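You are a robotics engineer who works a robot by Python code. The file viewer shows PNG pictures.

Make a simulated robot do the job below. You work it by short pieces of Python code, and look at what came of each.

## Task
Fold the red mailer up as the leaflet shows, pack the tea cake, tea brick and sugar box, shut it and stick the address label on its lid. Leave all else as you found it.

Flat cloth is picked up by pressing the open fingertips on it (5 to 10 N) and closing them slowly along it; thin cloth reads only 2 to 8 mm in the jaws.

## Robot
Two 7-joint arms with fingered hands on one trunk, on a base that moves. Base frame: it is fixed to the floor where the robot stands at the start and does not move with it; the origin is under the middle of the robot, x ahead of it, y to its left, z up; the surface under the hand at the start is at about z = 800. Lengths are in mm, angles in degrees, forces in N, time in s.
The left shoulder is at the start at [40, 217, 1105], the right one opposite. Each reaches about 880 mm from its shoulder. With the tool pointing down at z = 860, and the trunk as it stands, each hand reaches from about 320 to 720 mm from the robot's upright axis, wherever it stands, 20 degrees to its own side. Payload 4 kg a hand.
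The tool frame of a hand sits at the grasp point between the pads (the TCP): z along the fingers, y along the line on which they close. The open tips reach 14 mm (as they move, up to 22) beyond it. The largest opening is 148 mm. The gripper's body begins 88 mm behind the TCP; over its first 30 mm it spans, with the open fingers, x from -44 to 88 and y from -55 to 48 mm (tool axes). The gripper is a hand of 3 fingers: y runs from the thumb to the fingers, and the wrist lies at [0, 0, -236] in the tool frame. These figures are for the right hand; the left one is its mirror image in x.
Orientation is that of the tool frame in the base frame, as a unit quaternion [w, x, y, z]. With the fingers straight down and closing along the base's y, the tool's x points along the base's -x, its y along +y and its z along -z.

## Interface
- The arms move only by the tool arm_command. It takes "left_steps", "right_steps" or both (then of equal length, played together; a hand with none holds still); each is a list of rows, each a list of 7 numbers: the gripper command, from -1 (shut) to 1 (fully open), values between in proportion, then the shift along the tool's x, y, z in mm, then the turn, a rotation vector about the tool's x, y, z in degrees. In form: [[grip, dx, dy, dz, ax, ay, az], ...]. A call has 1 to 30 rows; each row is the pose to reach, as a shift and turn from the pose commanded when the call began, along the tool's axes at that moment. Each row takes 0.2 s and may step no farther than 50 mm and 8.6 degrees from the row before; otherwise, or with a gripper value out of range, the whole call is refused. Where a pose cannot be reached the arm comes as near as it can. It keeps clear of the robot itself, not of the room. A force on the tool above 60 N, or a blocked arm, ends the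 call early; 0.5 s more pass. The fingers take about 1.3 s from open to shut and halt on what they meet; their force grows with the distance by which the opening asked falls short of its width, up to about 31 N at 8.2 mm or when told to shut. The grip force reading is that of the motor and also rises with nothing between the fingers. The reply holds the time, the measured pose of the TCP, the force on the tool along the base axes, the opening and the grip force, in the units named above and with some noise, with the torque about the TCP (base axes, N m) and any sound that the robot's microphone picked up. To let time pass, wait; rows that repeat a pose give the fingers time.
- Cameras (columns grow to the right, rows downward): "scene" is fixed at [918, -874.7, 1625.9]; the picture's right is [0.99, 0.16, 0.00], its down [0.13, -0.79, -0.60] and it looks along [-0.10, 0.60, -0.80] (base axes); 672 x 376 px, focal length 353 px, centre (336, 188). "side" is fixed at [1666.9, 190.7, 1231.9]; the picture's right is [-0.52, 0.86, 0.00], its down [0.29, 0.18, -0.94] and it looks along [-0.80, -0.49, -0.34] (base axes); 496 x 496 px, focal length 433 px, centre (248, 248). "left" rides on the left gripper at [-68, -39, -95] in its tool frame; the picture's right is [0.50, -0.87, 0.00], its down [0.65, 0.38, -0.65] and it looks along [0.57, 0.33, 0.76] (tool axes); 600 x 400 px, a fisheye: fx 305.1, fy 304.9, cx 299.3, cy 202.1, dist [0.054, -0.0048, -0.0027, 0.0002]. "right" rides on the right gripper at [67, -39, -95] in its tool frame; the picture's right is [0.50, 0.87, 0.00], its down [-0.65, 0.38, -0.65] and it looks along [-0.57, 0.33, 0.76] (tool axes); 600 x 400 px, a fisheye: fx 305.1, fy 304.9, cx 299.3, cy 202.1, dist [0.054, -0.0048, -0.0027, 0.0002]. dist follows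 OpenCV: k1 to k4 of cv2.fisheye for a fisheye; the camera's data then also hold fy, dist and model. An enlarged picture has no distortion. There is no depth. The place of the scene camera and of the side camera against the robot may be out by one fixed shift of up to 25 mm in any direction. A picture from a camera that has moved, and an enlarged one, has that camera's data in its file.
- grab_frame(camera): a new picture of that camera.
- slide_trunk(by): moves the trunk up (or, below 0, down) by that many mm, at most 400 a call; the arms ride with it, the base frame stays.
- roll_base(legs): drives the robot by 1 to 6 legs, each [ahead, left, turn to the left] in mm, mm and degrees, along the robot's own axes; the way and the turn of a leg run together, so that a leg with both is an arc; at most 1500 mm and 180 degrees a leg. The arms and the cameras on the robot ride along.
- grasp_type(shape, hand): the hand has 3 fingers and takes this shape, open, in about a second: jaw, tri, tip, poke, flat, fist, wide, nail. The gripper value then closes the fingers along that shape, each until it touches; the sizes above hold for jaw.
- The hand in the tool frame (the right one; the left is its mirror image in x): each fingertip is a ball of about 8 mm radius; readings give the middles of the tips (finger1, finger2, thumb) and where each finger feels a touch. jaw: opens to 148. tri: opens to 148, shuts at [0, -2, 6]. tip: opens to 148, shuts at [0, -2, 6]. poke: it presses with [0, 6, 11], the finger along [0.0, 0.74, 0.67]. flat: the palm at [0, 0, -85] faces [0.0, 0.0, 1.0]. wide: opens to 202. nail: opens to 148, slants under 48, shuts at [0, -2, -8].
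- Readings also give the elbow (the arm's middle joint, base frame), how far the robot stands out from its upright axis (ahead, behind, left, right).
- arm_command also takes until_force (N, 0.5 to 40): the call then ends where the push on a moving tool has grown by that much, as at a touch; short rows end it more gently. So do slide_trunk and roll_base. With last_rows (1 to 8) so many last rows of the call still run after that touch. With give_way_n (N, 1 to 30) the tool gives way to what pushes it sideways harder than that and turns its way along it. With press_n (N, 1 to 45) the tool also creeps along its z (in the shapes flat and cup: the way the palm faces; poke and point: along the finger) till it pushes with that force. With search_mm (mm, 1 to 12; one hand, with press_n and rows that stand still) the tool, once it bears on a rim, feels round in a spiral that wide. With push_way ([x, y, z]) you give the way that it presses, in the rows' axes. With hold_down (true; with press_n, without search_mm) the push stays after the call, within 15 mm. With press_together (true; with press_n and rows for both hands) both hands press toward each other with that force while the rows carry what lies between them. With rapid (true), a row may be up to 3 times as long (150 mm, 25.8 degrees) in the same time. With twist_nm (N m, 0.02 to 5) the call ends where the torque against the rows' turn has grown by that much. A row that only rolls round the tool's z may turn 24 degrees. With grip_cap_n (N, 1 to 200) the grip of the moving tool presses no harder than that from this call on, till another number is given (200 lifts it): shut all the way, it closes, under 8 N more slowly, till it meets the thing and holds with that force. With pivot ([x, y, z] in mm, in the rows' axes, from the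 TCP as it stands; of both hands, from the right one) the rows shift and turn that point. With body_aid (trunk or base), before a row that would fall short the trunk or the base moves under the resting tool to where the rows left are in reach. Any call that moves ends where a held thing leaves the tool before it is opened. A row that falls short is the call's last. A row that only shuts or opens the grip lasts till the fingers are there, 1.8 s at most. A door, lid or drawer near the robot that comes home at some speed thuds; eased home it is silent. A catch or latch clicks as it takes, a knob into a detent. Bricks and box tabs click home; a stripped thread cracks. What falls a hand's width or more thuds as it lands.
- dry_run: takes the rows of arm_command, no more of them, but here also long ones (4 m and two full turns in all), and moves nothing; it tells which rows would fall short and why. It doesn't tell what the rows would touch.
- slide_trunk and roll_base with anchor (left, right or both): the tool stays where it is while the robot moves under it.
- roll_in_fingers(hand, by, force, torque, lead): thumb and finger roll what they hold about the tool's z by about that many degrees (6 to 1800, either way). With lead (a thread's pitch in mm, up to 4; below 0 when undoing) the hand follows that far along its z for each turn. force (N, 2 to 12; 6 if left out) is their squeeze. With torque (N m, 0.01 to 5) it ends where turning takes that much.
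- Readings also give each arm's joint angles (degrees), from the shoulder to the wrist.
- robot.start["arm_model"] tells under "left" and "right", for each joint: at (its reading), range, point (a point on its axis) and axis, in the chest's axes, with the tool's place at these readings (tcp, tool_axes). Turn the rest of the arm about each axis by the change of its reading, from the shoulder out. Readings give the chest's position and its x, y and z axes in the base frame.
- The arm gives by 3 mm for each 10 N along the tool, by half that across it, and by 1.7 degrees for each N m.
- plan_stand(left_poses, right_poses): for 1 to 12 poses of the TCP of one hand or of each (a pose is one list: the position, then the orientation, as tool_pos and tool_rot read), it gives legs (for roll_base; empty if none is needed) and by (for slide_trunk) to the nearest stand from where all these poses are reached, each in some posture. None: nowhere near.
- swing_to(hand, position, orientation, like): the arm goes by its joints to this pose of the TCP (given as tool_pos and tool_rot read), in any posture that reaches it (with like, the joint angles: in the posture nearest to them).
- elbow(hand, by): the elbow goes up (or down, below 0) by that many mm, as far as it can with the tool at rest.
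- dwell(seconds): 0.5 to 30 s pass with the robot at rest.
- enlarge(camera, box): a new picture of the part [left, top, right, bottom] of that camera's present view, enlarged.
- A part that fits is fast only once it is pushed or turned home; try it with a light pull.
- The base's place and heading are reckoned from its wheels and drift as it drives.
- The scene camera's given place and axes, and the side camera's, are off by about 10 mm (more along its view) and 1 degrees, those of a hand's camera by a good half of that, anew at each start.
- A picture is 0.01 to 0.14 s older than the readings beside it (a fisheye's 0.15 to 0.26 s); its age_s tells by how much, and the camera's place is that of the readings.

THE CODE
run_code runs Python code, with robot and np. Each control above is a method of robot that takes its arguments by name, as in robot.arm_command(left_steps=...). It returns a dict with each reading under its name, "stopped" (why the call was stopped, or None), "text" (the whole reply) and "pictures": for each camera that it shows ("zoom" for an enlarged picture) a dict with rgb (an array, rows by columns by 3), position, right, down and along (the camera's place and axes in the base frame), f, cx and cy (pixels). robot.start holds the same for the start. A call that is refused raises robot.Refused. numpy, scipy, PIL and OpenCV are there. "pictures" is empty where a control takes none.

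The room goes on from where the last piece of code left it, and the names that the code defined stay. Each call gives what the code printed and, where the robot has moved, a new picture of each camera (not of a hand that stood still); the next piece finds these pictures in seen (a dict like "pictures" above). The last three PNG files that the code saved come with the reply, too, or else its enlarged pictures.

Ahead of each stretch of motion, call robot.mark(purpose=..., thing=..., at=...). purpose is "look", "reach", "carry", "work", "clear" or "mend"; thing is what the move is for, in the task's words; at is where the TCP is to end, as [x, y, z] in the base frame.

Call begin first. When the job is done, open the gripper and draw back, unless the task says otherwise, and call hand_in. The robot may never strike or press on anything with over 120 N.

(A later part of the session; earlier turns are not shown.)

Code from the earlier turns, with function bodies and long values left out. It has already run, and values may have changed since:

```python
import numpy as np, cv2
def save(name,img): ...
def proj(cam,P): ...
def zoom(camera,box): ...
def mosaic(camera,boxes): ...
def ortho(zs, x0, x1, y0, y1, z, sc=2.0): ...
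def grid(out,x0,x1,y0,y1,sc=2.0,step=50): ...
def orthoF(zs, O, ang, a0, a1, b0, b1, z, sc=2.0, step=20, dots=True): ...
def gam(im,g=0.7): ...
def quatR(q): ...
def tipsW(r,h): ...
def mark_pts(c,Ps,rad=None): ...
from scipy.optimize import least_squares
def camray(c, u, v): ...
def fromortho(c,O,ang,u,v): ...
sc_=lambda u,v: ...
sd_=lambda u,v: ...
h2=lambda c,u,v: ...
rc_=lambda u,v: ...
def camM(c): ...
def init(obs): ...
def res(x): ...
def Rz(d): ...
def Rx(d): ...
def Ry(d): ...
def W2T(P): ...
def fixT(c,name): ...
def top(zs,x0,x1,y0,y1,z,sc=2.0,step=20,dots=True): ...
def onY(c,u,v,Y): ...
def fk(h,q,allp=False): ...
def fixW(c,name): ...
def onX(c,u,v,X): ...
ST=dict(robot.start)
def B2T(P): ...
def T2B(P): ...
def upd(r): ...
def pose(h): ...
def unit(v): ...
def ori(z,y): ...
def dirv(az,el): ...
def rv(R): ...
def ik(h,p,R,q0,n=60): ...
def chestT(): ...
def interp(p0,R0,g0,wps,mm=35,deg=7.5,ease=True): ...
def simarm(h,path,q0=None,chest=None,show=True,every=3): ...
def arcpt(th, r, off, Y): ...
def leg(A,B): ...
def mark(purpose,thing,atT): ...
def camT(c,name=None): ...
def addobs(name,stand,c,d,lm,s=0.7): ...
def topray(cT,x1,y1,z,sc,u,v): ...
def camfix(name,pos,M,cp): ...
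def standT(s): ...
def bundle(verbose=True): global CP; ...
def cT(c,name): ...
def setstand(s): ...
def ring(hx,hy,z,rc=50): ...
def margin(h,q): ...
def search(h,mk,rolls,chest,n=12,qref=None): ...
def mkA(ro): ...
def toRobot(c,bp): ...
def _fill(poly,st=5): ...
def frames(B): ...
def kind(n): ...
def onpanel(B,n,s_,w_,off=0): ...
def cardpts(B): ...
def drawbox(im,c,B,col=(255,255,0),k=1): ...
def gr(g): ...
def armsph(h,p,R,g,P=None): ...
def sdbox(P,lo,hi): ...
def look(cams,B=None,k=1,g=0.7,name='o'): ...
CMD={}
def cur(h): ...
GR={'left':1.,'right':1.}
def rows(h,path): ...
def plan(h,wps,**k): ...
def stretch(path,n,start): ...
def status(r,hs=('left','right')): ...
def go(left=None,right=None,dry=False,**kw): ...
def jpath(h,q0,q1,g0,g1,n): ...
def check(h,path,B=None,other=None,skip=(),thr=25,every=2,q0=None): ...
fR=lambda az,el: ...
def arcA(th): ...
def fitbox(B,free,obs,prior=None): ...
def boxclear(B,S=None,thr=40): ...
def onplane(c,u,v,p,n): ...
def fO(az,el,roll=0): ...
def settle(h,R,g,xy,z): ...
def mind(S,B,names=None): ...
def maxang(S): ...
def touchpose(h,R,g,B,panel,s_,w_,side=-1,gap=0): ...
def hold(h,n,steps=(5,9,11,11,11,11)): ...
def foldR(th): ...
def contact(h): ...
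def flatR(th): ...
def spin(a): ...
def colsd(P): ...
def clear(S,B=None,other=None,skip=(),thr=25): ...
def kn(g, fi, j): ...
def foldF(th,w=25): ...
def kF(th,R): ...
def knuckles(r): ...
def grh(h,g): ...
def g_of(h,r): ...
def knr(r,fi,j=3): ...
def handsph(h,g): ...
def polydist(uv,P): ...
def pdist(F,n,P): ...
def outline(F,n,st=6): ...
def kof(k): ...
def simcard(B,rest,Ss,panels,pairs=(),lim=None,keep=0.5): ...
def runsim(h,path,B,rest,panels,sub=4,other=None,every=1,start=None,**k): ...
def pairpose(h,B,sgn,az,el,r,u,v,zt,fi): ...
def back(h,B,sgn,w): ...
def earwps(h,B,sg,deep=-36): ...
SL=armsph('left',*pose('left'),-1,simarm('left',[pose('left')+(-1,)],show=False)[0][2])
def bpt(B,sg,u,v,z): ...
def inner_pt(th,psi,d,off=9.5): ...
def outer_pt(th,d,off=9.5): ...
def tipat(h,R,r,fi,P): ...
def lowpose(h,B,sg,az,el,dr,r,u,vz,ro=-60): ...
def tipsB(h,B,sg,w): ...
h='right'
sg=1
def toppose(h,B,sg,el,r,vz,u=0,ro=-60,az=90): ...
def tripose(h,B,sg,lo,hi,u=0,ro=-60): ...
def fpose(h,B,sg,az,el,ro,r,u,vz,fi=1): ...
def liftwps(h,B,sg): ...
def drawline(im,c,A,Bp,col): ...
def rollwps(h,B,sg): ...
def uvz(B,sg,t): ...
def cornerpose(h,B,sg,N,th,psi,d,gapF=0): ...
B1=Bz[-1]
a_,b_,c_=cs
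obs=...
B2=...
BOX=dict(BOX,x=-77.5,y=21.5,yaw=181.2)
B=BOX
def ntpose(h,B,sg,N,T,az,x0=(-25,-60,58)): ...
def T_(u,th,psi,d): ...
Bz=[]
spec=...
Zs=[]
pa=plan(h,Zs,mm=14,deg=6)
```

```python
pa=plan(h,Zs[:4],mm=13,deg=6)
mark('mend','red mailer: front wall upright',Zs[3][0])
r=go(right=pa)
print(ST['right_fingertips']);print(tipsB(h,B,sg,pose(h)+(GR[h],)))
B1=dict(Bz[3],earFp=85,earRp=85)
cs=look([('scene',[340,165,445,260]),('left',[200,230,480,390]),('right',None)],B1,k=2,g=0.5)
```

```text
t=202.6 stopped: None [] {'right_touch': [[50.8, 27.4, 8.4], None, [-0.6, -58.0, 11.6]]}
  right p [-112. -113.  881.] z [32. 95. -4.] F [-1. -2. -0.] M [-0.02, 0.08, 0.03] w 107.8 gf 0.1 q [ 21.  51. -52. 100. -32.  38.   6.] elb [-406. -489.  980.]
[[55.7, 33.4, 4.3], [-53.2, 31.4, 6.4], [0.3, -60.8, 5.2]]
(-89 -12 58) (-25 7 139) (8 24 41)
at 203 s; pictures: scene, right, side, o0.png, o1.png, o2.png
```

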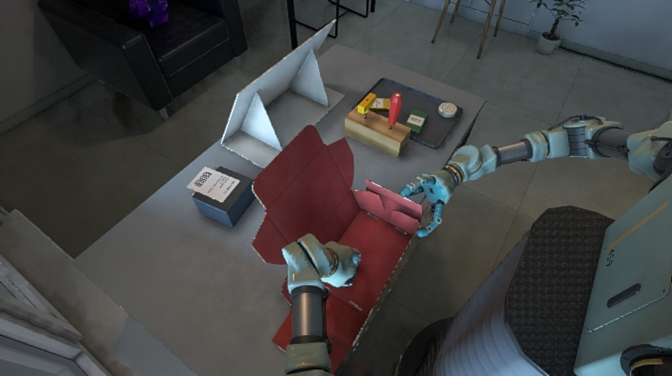

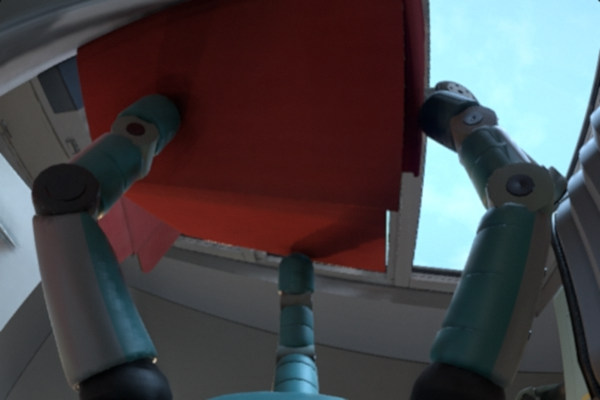

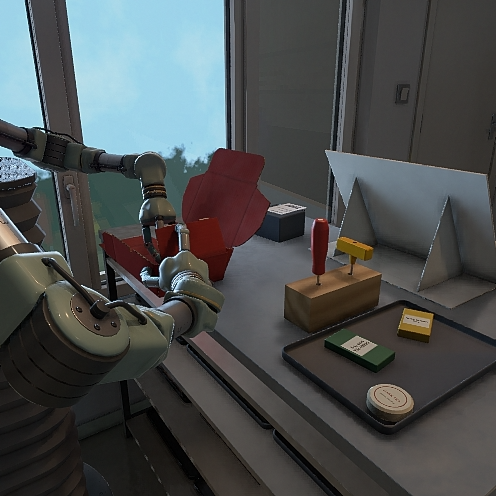

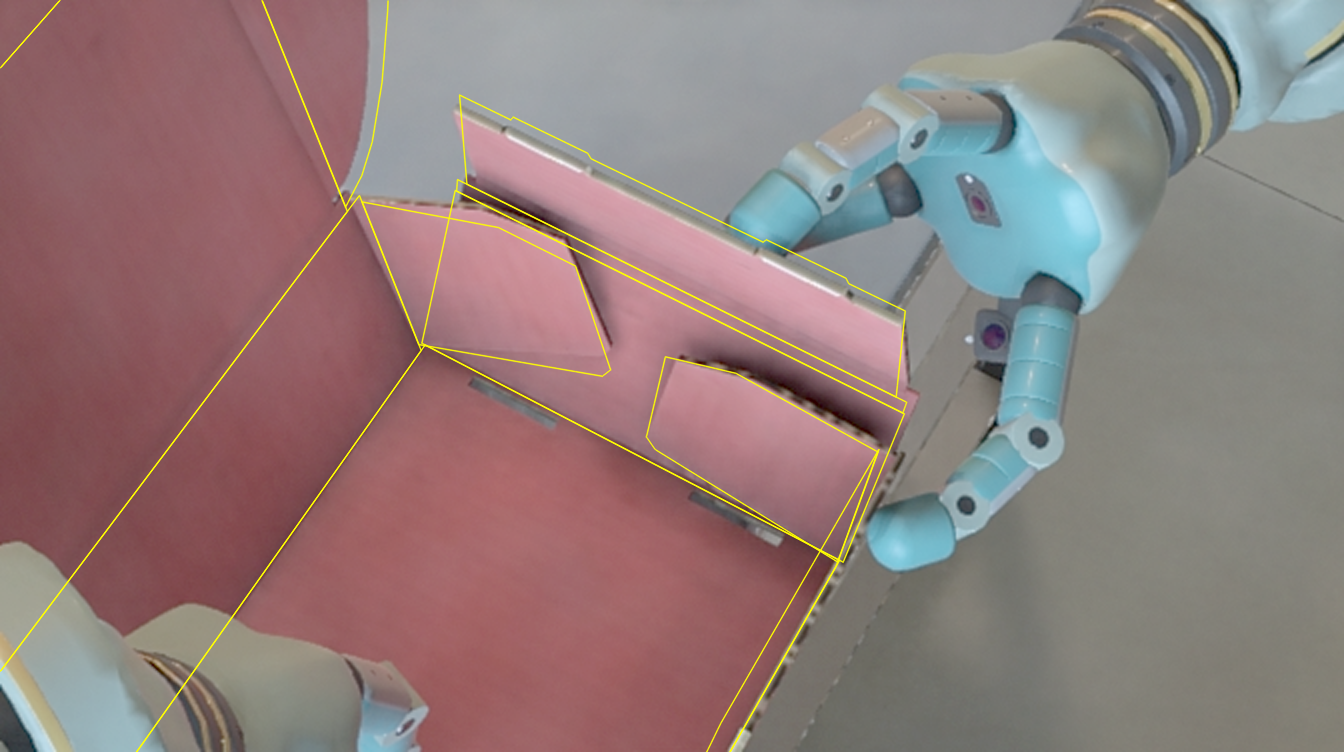

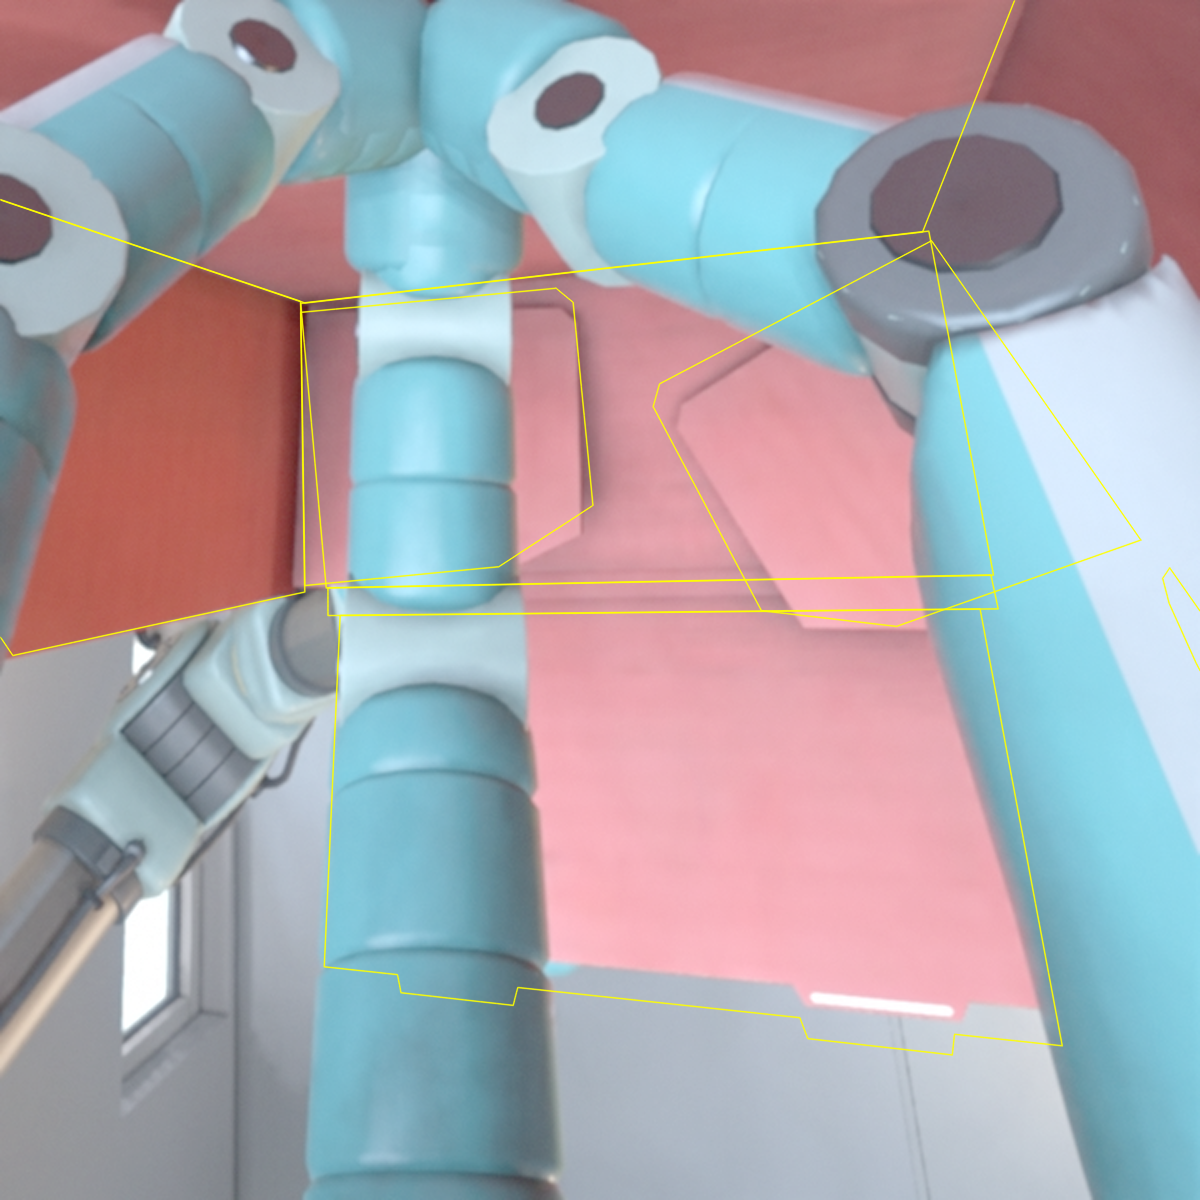

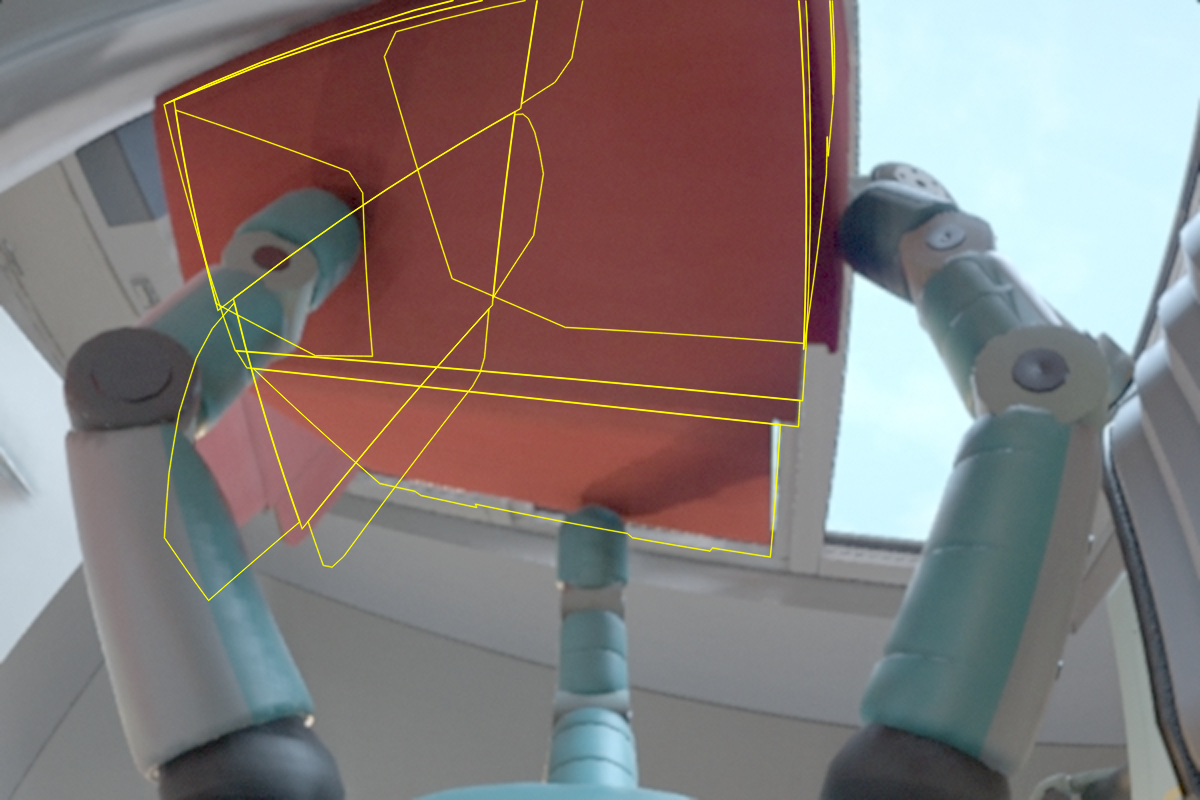

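```python
spec=[((-84,-12,56),T_(-22,84,36,57),74),
      ((-83.5,-12,55),T_(-21,90,42,57),77),
      ((-83.5,-11,52),T_(-21,90,60,56),78),
      ((-83.5,-10,50),T_(-21,90,80,55),78)]
Zs=[ntpose(h,B,sg,*s_)[0] for s_ in spec]
pa=plan(h,Zs,mm=8,deg=4.5)
print(len(pa))
mark('work','red mailer: roll right inner panel over',Zs[-1][0])
r=go(right=pa,until_force=5)
status(r,['left']);print(ST['right_fingertips']);print(tipsB(h,B,sg,pose(h)+(GR[h],)))
B1=dict(B,sidep=90,s1p=42,s2p=32,front=90,rear=63,earFp=90,earRp=120)
cs=look([('scene',[340,165,445,260]),('left',[200,230,480,390]),('side',[120,200,250,330])],B1,k=2,g=0.5)
```

```text
13
t=205.3 stopped: stopped in row 10 (right hand): the force on the tool changed by as much as was asked; the commanded pose now lies on the row's line, as far along as the tool got [] {'right_touch': [[35.3, 20.1, 6.8], [-34.4, 25.5, 14.4], [-2.4, -43.7, 12.2]]}
  right p [-109.  -98.  877.] z [ 17.  83. -53.] F [-4. -4. -0.] M [0.0, 0.15, -0.23] w 73.0 gf 4.7 q [  69.   56. -101.  111.  -68.   21.   61.] elb [-296. -506. 1114.]
t=205.3 stopped: stopped in row 10 (right hand): the force on the tool changed by as much as was asked; the commanded pose now lies on the row's line, as far along as the tool got [] {'right_touch': [[35.3, 20.1, 6.8], [-34.4, 25.5, 14.4], [-2.4, -43.7, 12.2]]}
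  left p [-62.  65. 818.] z [-11. -49. -86.] F [ 5.  3. 22.] M [-0.04, -0.09, 0.02] w 0.0 gf 31.2 q [  60.   32.  -76.   87. -113.   80.   34.] elb [-230.  385. 1051.]
[[38.9, 24.8, 5.9], [-36.8, 20.8, 4.7], [0.2, -43.8, 6.2]]
(-83 -7 53) (-23 -35 118) (6 17 47)
at 205 s; pictures: scene, right, side, o0.png, o1.png, o2.png
```

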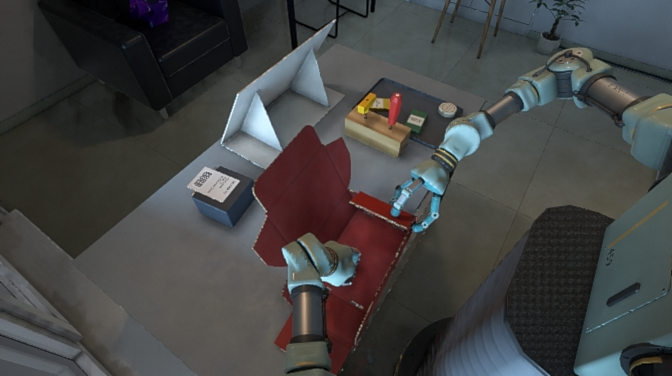

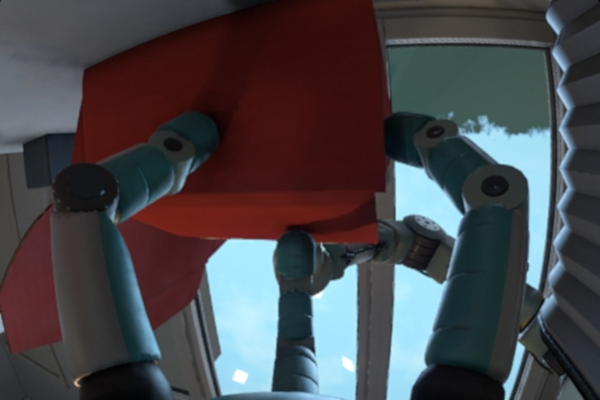

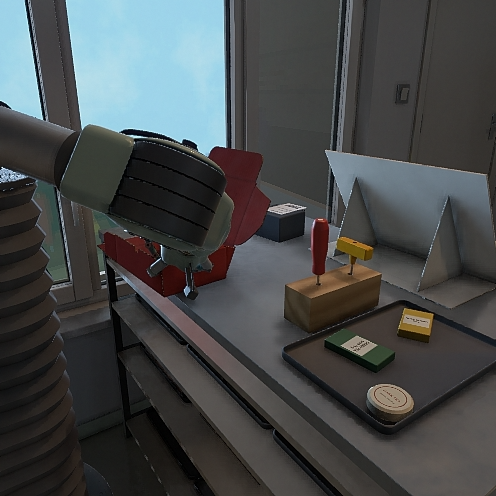

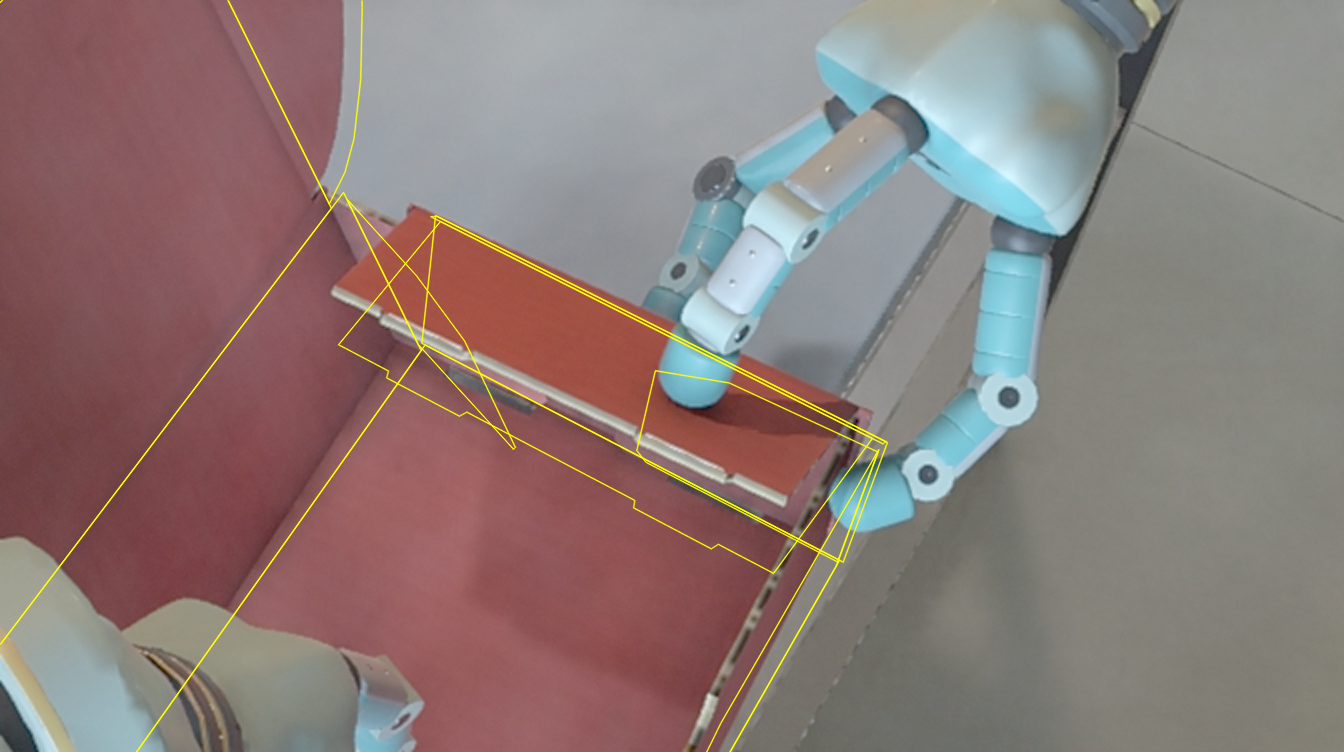

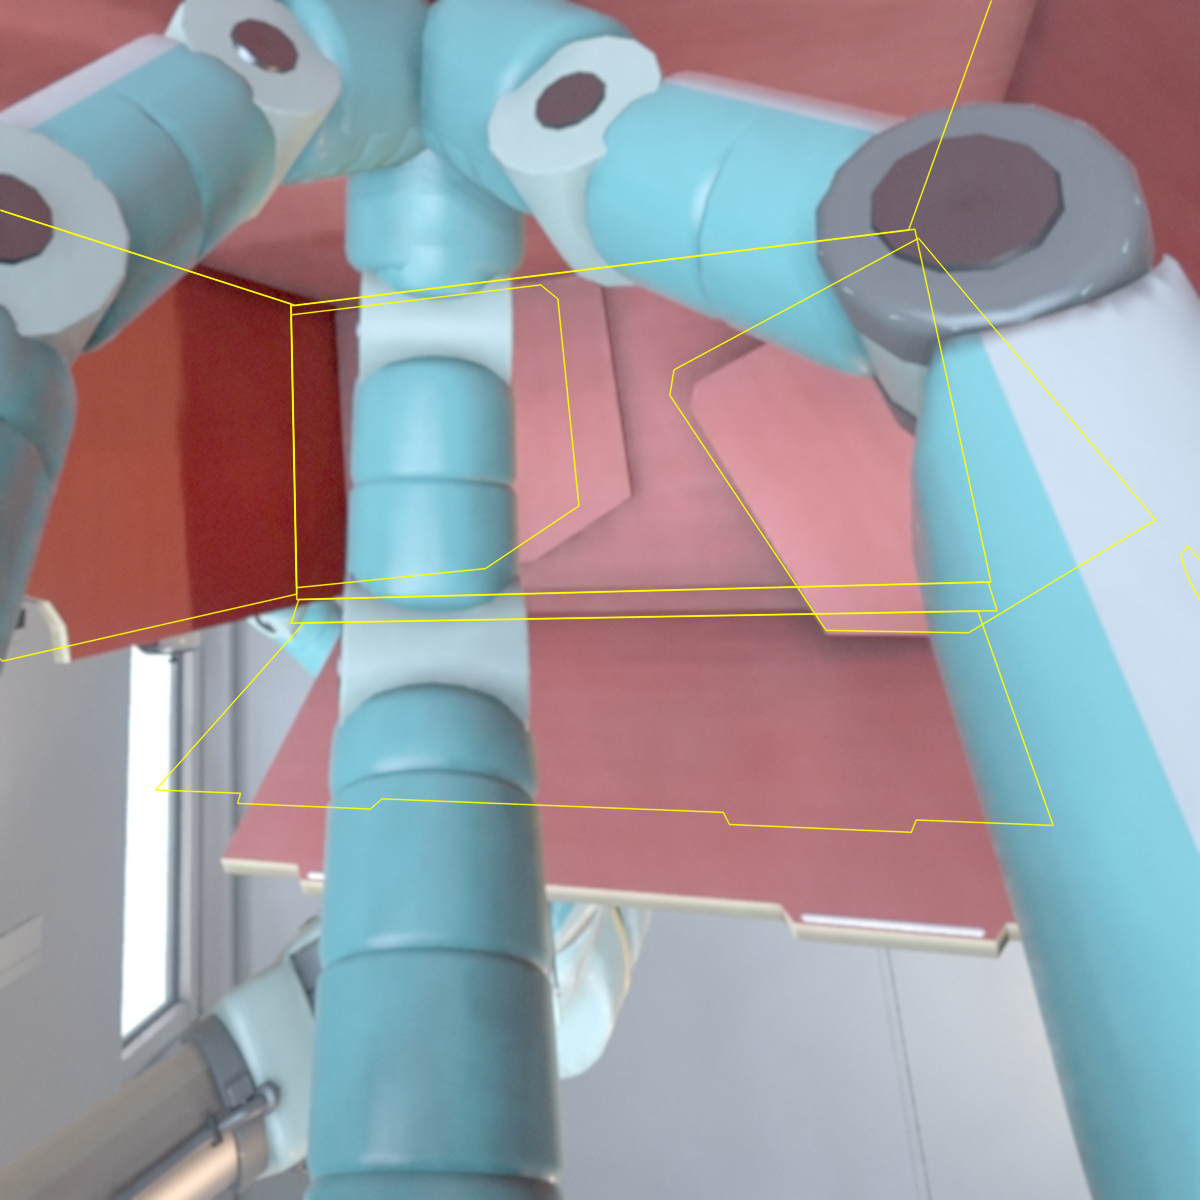

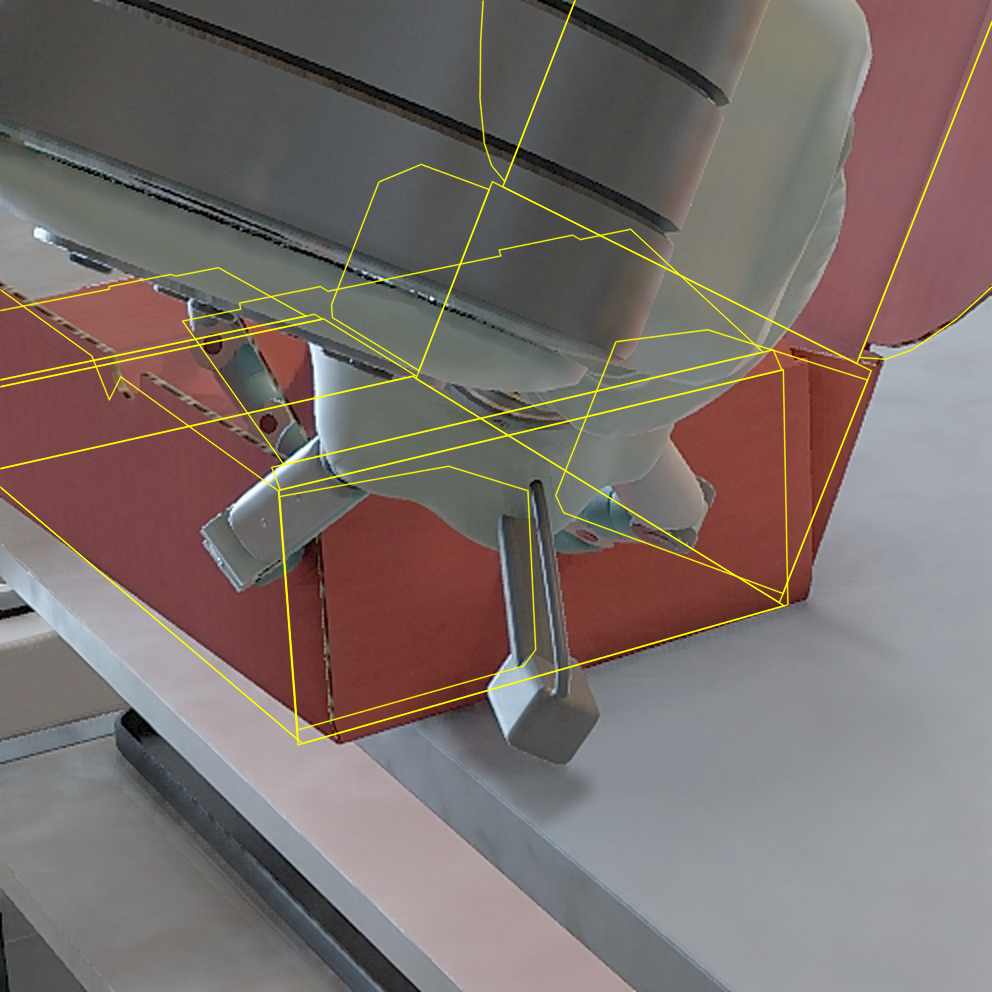

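```python
rr=robot.grab_frame(camera='right');print({k:v for k,v in rr.items() if k not in('pictures',)})
rc=cT(rr['pictures']['right'],'right');save('o0.png',cv2.resize(gam(rc['rgb'],0.5),None,fx=2,fy=2))
a_,b_,c_=cs
obs=[(a_,333/2,293/2,'innerp',72.5,-72.5),(a_,787/2,503/2,'innerp',72.5,72.5),(a_,324/2,186/2,'rear',75,119),(a_,413/2,205/2,'sidep',75,-79.5),(a_,871/2,413/2,'sidep',75,79.5),
(b_,223/2,863/2,'innerp',72.5,72.5),(b_,692/2,400/2,'earRp',74,7),(b_,824/2,633/2,'earRp',74,56),(b_,631/2,496/2,'earFp',74,56),(b_,68/2,660/2,'front',73.5,11),
(c_,337/2,744/2,'sidep',0,79.5,-1.5),(c_,808/2,600/2,'sidep',0,-79.5,-1.5),(c_,882/2,360/2,'rear',75,119),(c_,142/2,375/2,'front',73.5,11)]
np.set_printoptions(precision=1)
B2=fitbox(dict(B1,s1p=35,s2p=25),['x','y','yaw','sidep','s2p','front','rear','earRp','earFp'],obs)
```

```text
{'stopped': None, 'text': 'taken', 'taken': ''}
{'x': np.float64(-74.4), 'y': np.float64(18.8), 'yaw': np.float64(183.8), 'sidep': np.float64(89.4), 's2p': np.float64(27.2), 'front': np.float64(91.7), 'rear': np.float64(64.7), 'earRp': np.float64(111.3), 'earFp': np.float64(78.8)} res [0.8 0.9 0.4 0.5 0.3 0.9 1.6 1.2 1.2 2.3 0.6 1.3 0.3 1.6]
at 205 s; pictures: o0.png
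```

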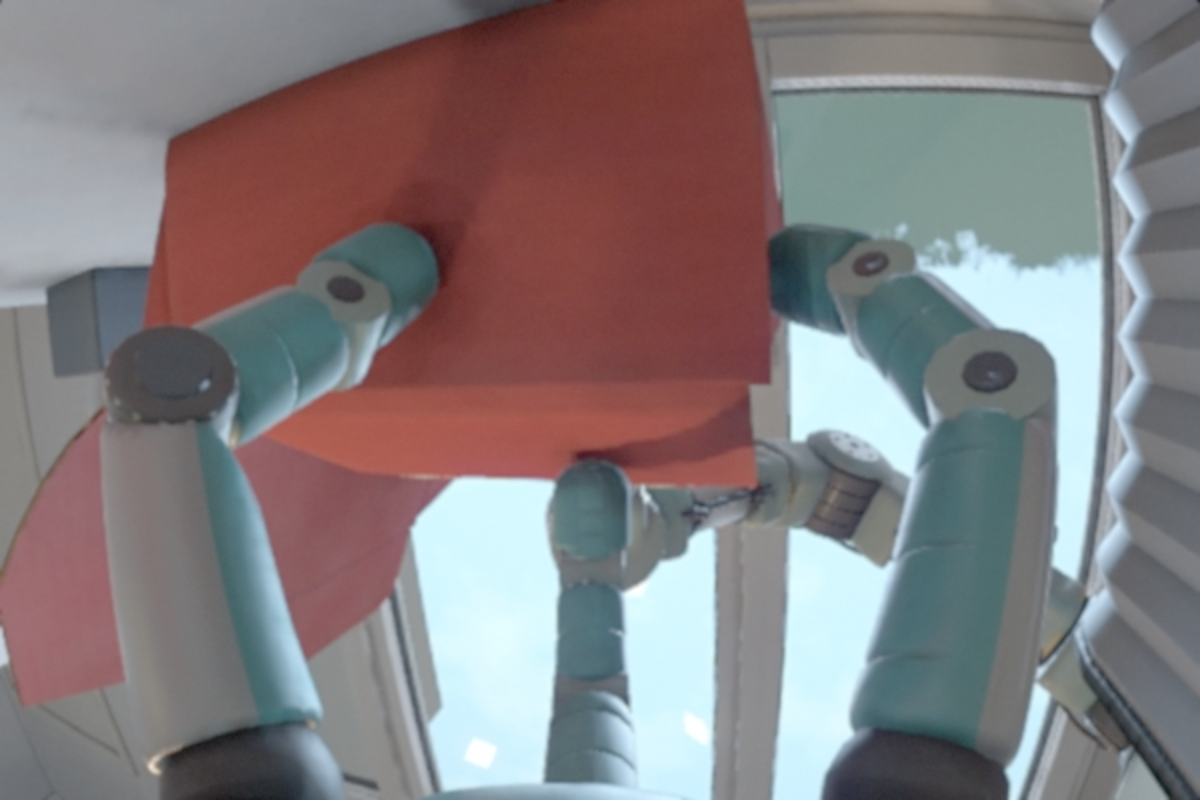

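```python
BOX=dict(BOX,x=-74.4,y=18.8,yaw=183.8);B=BOX
def acttips(h,B,sg):
    p,R=pose(h);return np.array([uvz(B,sg,p+R@np.array(t)) for t in ST[h+'_fingertips']]).round(1).tolist()
print(acttips(h,B,sg))
def ntr(h,B,sg,N,vz,r,vF,x0=(75,-40,-58)):
    """near tip at N, top tip at (v,z), opening r, far tip's v = vF"""
    def mk(x): return fpose(h,B,sg,x[0],x[1],x[2],r,N[0],(N[1],N[2]),fi=0)
    def f(x):
        p,R,g_=mk(x);T=uvz(B,sg,p+R@knr(r,1));F=uvz(B,sg,p+R@knr(r,2));return [T[1]-vz[0],T[2]-vz[1],F[1]-vF]
    s=least_squares(f,x0);return mk(s.x),np.append(s.x,np.abs(s.fun).max())
Zs=[]
for N,psi,d,vF in[((-86,-10,48),60,58,15),((-85.5,-10,46),70,58,16),((-85.5,-10,43),80,59,19),((-85.5,-9,40),92,59,24)]:
    w_,x_=ntr(h,B,sg,N,inner_pt(90,psi,d),64,vF);Zs.append(w_);print(psi,x_,tipsB(h,B,sg,w_),clear(armsph(h,*w_),dict(B,sidep=90,s1p=psi*.55,s2p=psi*.45,front=90,rear=90,earFp=90,earRp=90),thr=15))
pa=plan(h,Zs,mm=8,deg=4)
o=check(h,pa,None,SL,every=2)
```

```text
[[-84.5, -14.7, 57.3], [-32.1, -32.3, 109.1], [-9.8, 9.5, 51.6]]
60 [ 82.4 -34.8 -50.3   0. ] (-86 -10 48) (-9 -49 118) (21 15 33) front/tip1:-1 sidep/f1:-1 earFp/f1:-0 innerp/tip2:1 earRp/tipT:8 stripp/f1:10
70 [ 83.9 -40.1 -48.2   0. ] (-86 -10 46) (-6 -55 109) (21 16 29) front/tip1:-2 sidep/f1:-2 earFp/f1:-1 innerp/tip2:1 earRp/tipT:9 stripp/f1:10
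80 [ 83.5 -46.4 -47.9   0. ] (-86 -10 43) (-5 -61 100) (20 19 27) front/tip1:-2 sidep/f1:-2 earFp/f1:-1 innerp/tip2:0 stripp/f1:9 earRp/tipT:12
92 [ 84.4 -53.2 -45.2   0. ] (-86 -9 40) (-2 -64 87) (19 24 23) front/tip1:-2 sidep/f1:-2 earFp/f1:-1 innerp/tip2:1 stripp/f1:8
0 [-103.  -97.  876.] [ 68.  54. -99. 108. -65.  26.  56.] elb [-295. -497. 1111.]  
2 [-92. -95. 871.] [ 69.  51. -97. 101. -63.  37.  50.] elb [-278. -481. 1109.]  
4 [-91. -92. 866.] [  76.   48. -105.  102.  -70.   37.   62.] elb [-257. -469. 1133.]  table/tipT:22
6 [-91. -91. 861.] [  83.   45. -112.  104.  -78.   36.   75.] elb [-239. -455. 1159.]  table/tipT:19
8 [-90. -91. 856.] [  86.   42. -116.  104.  -83.   37.   83.] elb [-226. -443. 1174.]  table/tipT:17
at 205 s; pictures: none, as the robot has not moved
```

```python
Zs=[]
for N,psi,d,vF in[((-87,-11,51),61,55,20),((-86,-10,47),72,58,23),((-86,-10,44),82,59,26),((-86,-9,41),92,59,30)]:
    w_,x_=ntr(h,B,sg,N,inner_pt(90,psi,d),64,vF);Zs.append(w_);print(psi,x_,tipsB(h,B,sg,w_),clear(armsph(h,*w_),dict(B,sidep=90,s1p=psi*.55,s2p=psi*.45,front=90,rear=90,earFp=90,earRp=90),thr=8))
pa=stretch([Zs[0]],3,cur(h))+stretch([Zs[1]],4,Zs[0])
pa=[(p,R,g_of(h,64)) for p,R,_ in pa]
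mark('mend','red mailer: pin the blank by the inner panel',Zs[1][0])
r=go(right=pa+[pa[-1]])
status(r,['left']);print(ST['right_fingertips']);print(acttips(h,B,sg))
B1=dict(B,sidep=90,s1p=42,s2p=30,front=90,rear=64,earFp=90,earRp=120)
cs=look([('scene',[340,165,445,260]),('left',[200,230,480,390])],B1,k=2,g=0.5)
```

```text
61 [ 81.6 -36.3 -46.5   0. ] (-87 -11 51) (-4 -47 116) (17 20 30) front/tip1:-1 sidep/f1:0 innerp/tip2:0 earFp/f1:1 stripp/f1:8
72 [ 79.5 -44.9 -50.2   0. ] (-86 -10 47) (-5 -56 107) (19 23 34) front/tip1:-1 sidep/f1:-1 earFp/f1:0 innerp/tip2:1
82 [ 78.  -51.5 -51.1   0. ] (-86 -10 44) (-4 -61 98) (18 26 33) front/tip1:-2 sidep/f1:-0 earFp/f1:0 innerp/tip2:0 stripp/f1:8
92 [ 77.  -57.6 -50.9   0. ] (-86 -9 41) (-2 -64 87) (17 30 32) front/tip1:-1 sidep/f1:-0 earFp/f1:-0 innerp/tip2:1 stripp/f1:8
t=207.7 stopped: None [] {'right_touch': [[52.2, 28.7, 5.2], [-59.0, 31.7, 11.0], None]}
  right p [-91.  -90.8 871.1] z [  9.  71. -69.] F [-0.7 -0.9  3.8] M [0.2, 0.03, -0.03] w 115.7 gf 0.1 q [  82.   48. -111.  108.  -79.   30.   77.] elb [-252. -470. 1154.]
t=207.7 stopped: None [] {'right_touch': [[52.2, 28.7, 5.2], [-59.0, 31.7, 11.0], None]}
  left p [-61.6  64.7 818.3] z [-11. -50. -86.] F [ 5.5  0.7 22.2] M [-0.01, -0.13, 0.04] w 0.0 gf 31.0 q [  60.   32.  -76.   87. -113.   80.   34.] elb [-230.  385. 1051.]
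[[56.8, 33.3, 4.7], [-59.7, 32.4, 5.0], [-0.3, -64.0, 5.2]]
[[-86.8, -12.5, 49.8], [-2.3, -60.3, 114.1], [20.6, 19.5, 37.1]]
at 208 s; pictures: scene, right, side, o0.png, o1.png
```

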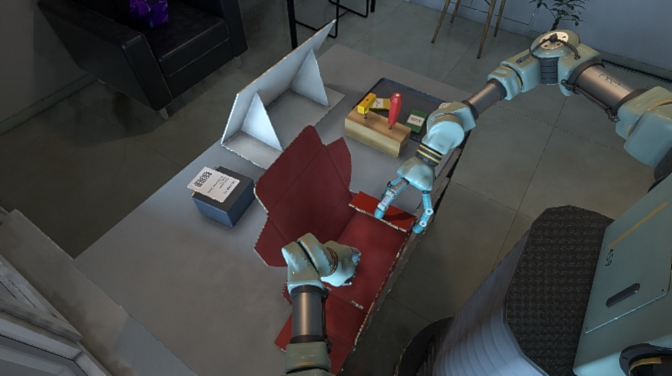

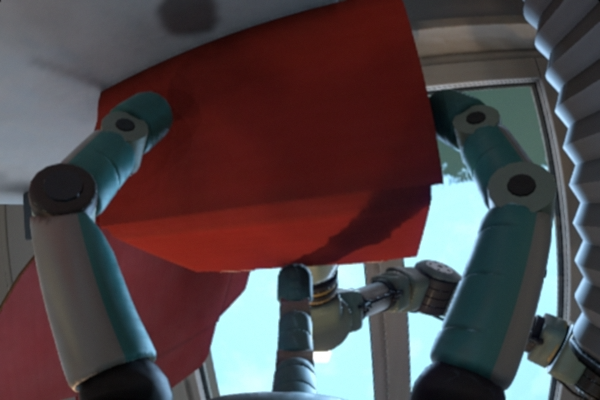

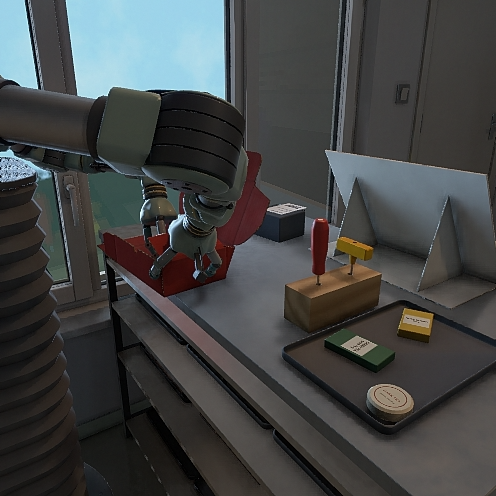

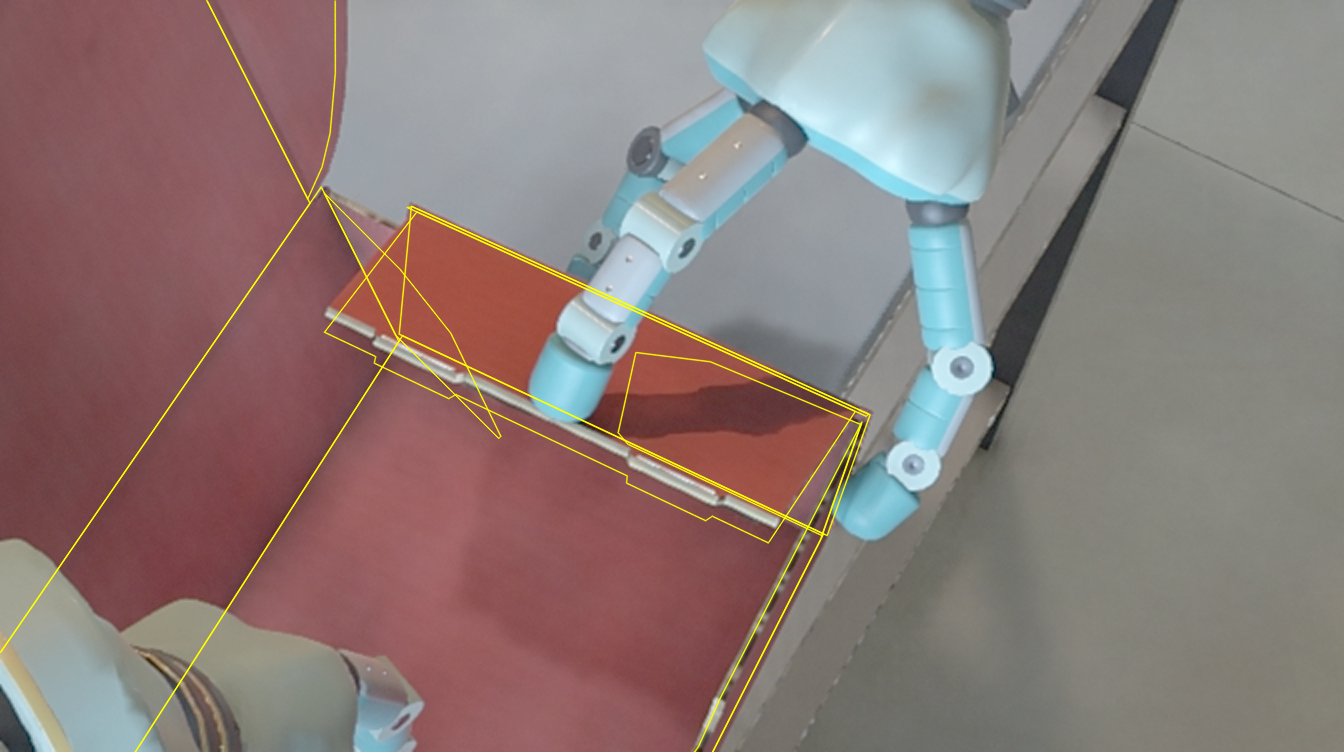

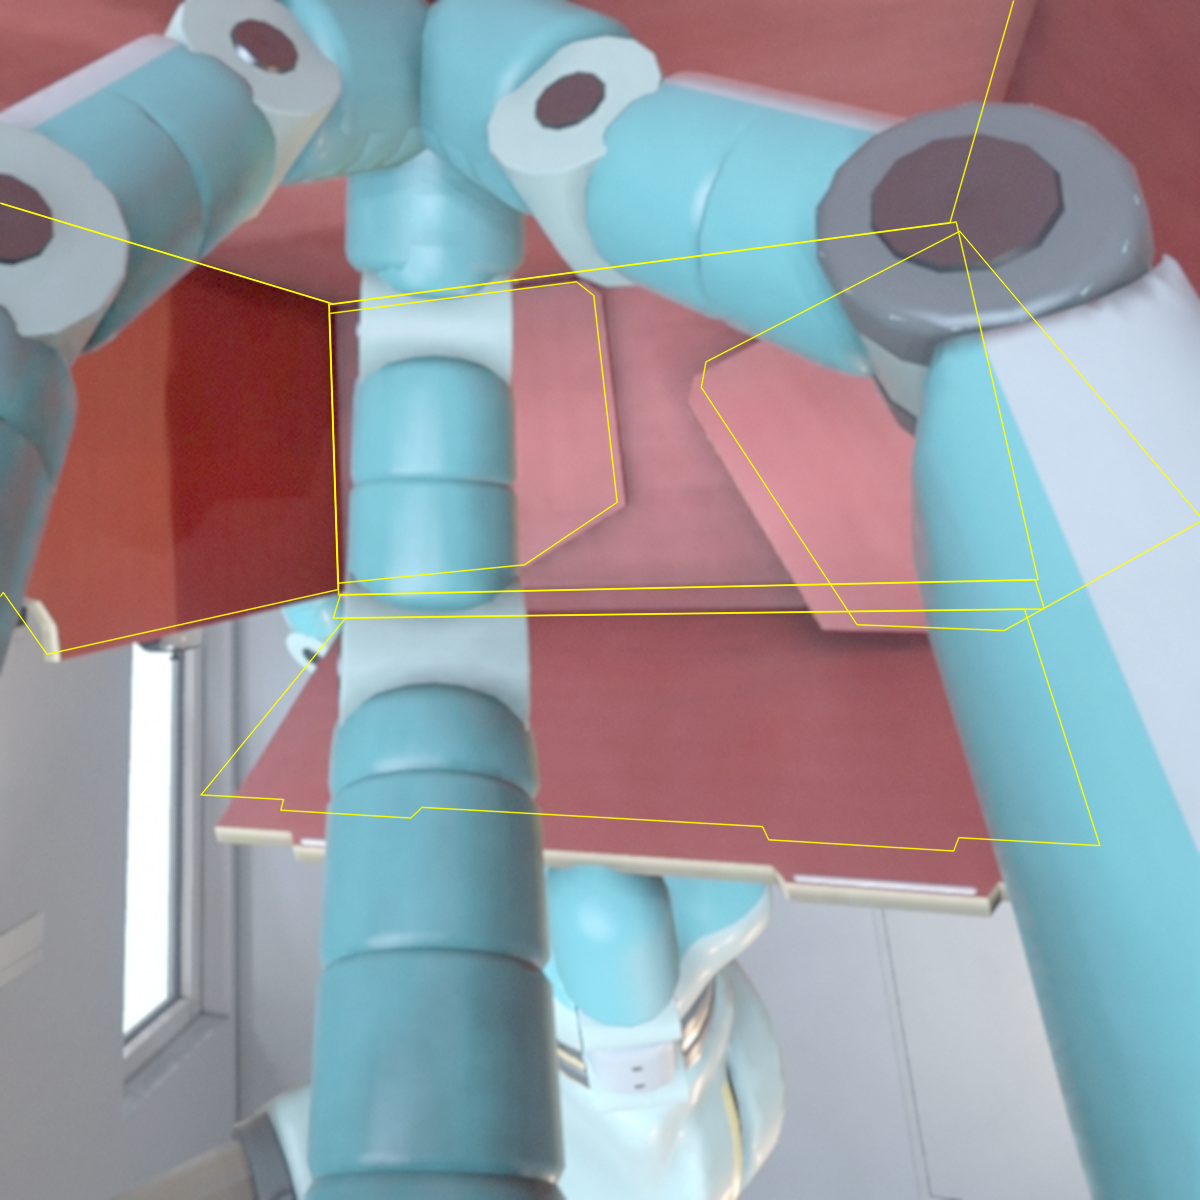

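```python
BOX=dict(BOX,sidep=90,s1p=40,s2p=27,front=90,rear=65,earFp=90,earRp=112);B=BOX
def nowsph(h): return armsph(h,*pose(h),GR[h],simarm(h,[pose(h)+(GR[h],)],show=False)[0][2])
SR=nowsph('right')
cs=look([('scene',[240,110,400,270]),('side',[160,130,300,270])],B,k=1)
def lidhook(B,al,back=19,down=13,w=-40,el=-60):
    b=dict(B,rear=al,lid=0,tuck=0);return tipat('left',fO(-8,el,60),50,1,onpanel(b,'tuck',67-down,w,-back))
pL,RL,_=pose('left')
H0=lidhook(B,65,20,-22);H1=lidhook(B,65)
WL=[(pL+[0,4,70],RL,-1),(np.array([-45,92,1010.]),fO(-62,-60,63),-0.4),(np.array([35,85,1095.]),fO(-25,-60,60),H0[2]),H0,H1]
CMD.pop('left',None)
pa=plan('left',WL,mm=38,deg=8)
np.set_printoptions(precision=0)
o=check('left',pa,B,SR,every=1,thr=35)
for al in(65,75,85,95):
    w_=lidhook(B,al,back=17-(al-65)*0.17);print(al,w_[0],clear(armsph('left',*w_),dict(B,rear=al),SR))
```

```text
Traceback (most recent call last):
  File "code113", line 8, in <module>
    pL,RL,_=pose('left')
    ^^^^^^^
ValueError: not enough values to unpack (expected 3, got 2)
at 208 s; pictures: o0.png, o1.png
```

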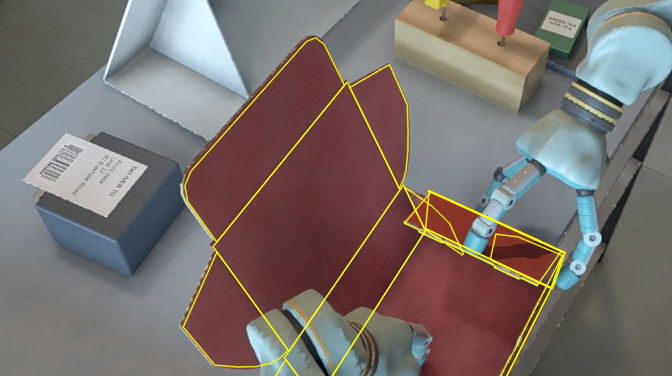

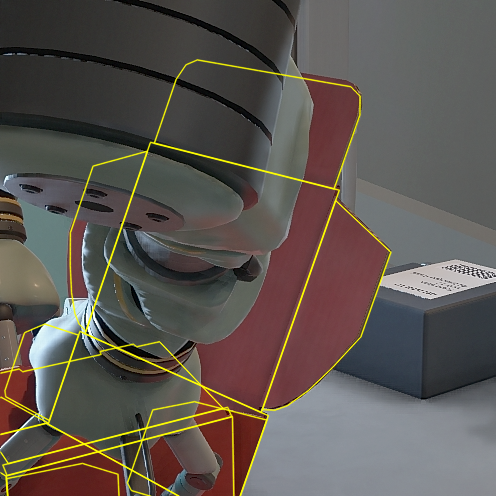

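```python
pL,RL=pose('left')
H0=lidhook(B,65,20,-22);H1=lidhook(B,65)
WL=[(pL+[0,4,70],RL,-1),(np.array([-45,92,1010.]),fO(-62,-60,63),-0.4),(np.array([35,85,1095.]),fO(-25,-60,60),H0[2]),H0,H1]
CMD.pop('left',None)
pa=plan('left',WL,mm=38,deg=8)
np.set_printoptions(precision=0)
o=check('left',pa,B,SR,every=1,thr=35)
for al in(65,75,85,95):
    w_=lidhook(B,al,back=19-(al-65)*0.2);print(al,w_[0],clear(armsph('left',*w_),dict(B,rear=al),SR))
```

```text
0 [-62.  66. 842.] [  62.   32.  -75.   88. -112.   82.   34.] elb [-224.  388. 1062.]  base/tip2:24 table/tip2:26 earRm/cam:30 rear/th:32
1 [-62.  68. 878.] [  66.   34.  -74.   91. -111.   86.   36.] elb [-220.  395. 1081.]  
2 [-61.  71. 906.] [  67.   35.  -73.   96. -112.   86.   44.] elb [-222.  405. 1092.]  
3 [-60.  75. 929.] [  68.   37.  -70.  100. -114.   86.   55.] elb [-226.  415. 1099.]  
4 [-58.  81. 951.] [  69.   39.  -69.  104. -117.   87.   65.] elb [-230.  424. 1107.]  
5 [-54.  86. 970.] [  70.   40.  -67.  107. -120.   88.   75.] elb [-232.  430. 1114.]  
6 [-51.  90. 988.] [  71.   40.  -66.  110. -123.   90.   84.] elb [-231.  433. 1123.]  
7 [ -46.   92. 1006.] [  73.   40.  -65.  112. -127.   92.   93.] elb [-228.  432. 1132.]  
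8 [ -40.   92. 1026.] [  75.   39.  -65.  113. -130.   95.  102.] elb [-223.  428. 1142.]  
9 [ -28.   90. 1047.] [  78.   38.  -65.  112. -133.   99.  109.] elb [-214.  419. 1156.]  
10 [ -13.   88. 1067.] [  82.   36.  -65.  110. -136.  102.  116.] elb [-204.  407. 1171.]  
11 [   5.   86. 1084.] [  84.   33.  -66.  107. -140.  105.  121.] elb [-195.  393. 1186.]  
12 [  26.   85. 1094.] [  86.   30.  -67.  103. -143.  108.  126.] elb [-186.  377. 1197.]  
13 [  52.   87. 1096.] [  87.   28.  -68.   97. -145.  108.  128.] elb [-179.  363. 1202.]  
14 [  96.   95. 1096.] [  88.   25.  -69.   86. -146.  106.  125.] elb [-172.  343. 1206.]  tuck/tipT:23
15 [ 143.  106. 1097.] [  89.   20.  -69.   72. -146.  102.  122.] elb [-163.  317. 1211.]  tuck/tip2:6
16 [ 173.  113. 1097.] [  90.   16.  -69.   61. -147.  100.  121.] elb [-157.  292. 1218.]  tuck/f2:15
17 [ 171.  114. 1083.] [  89.   17.  -69.   63. -149.  100.  124.] elb [-157.  295. 1208.]  tuck/f2:6
18 [ 161.  113. 1066.] [  87.   18.  -69.   68. -150.  100.  127.] elb [-160.  305. 1195.]  tuck/f2:-6
65 [ 161.  113. 1066.] tuck/f2:-6
75 [ 114.  110. 1086.] tuck/f2:-8
85 [  65.  107. 1098.] tuck/f2:-7
95 [  14.  103. 1100.] tuck/f2:-5
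at 208 s; pictures: none, as the robot has not moved
```

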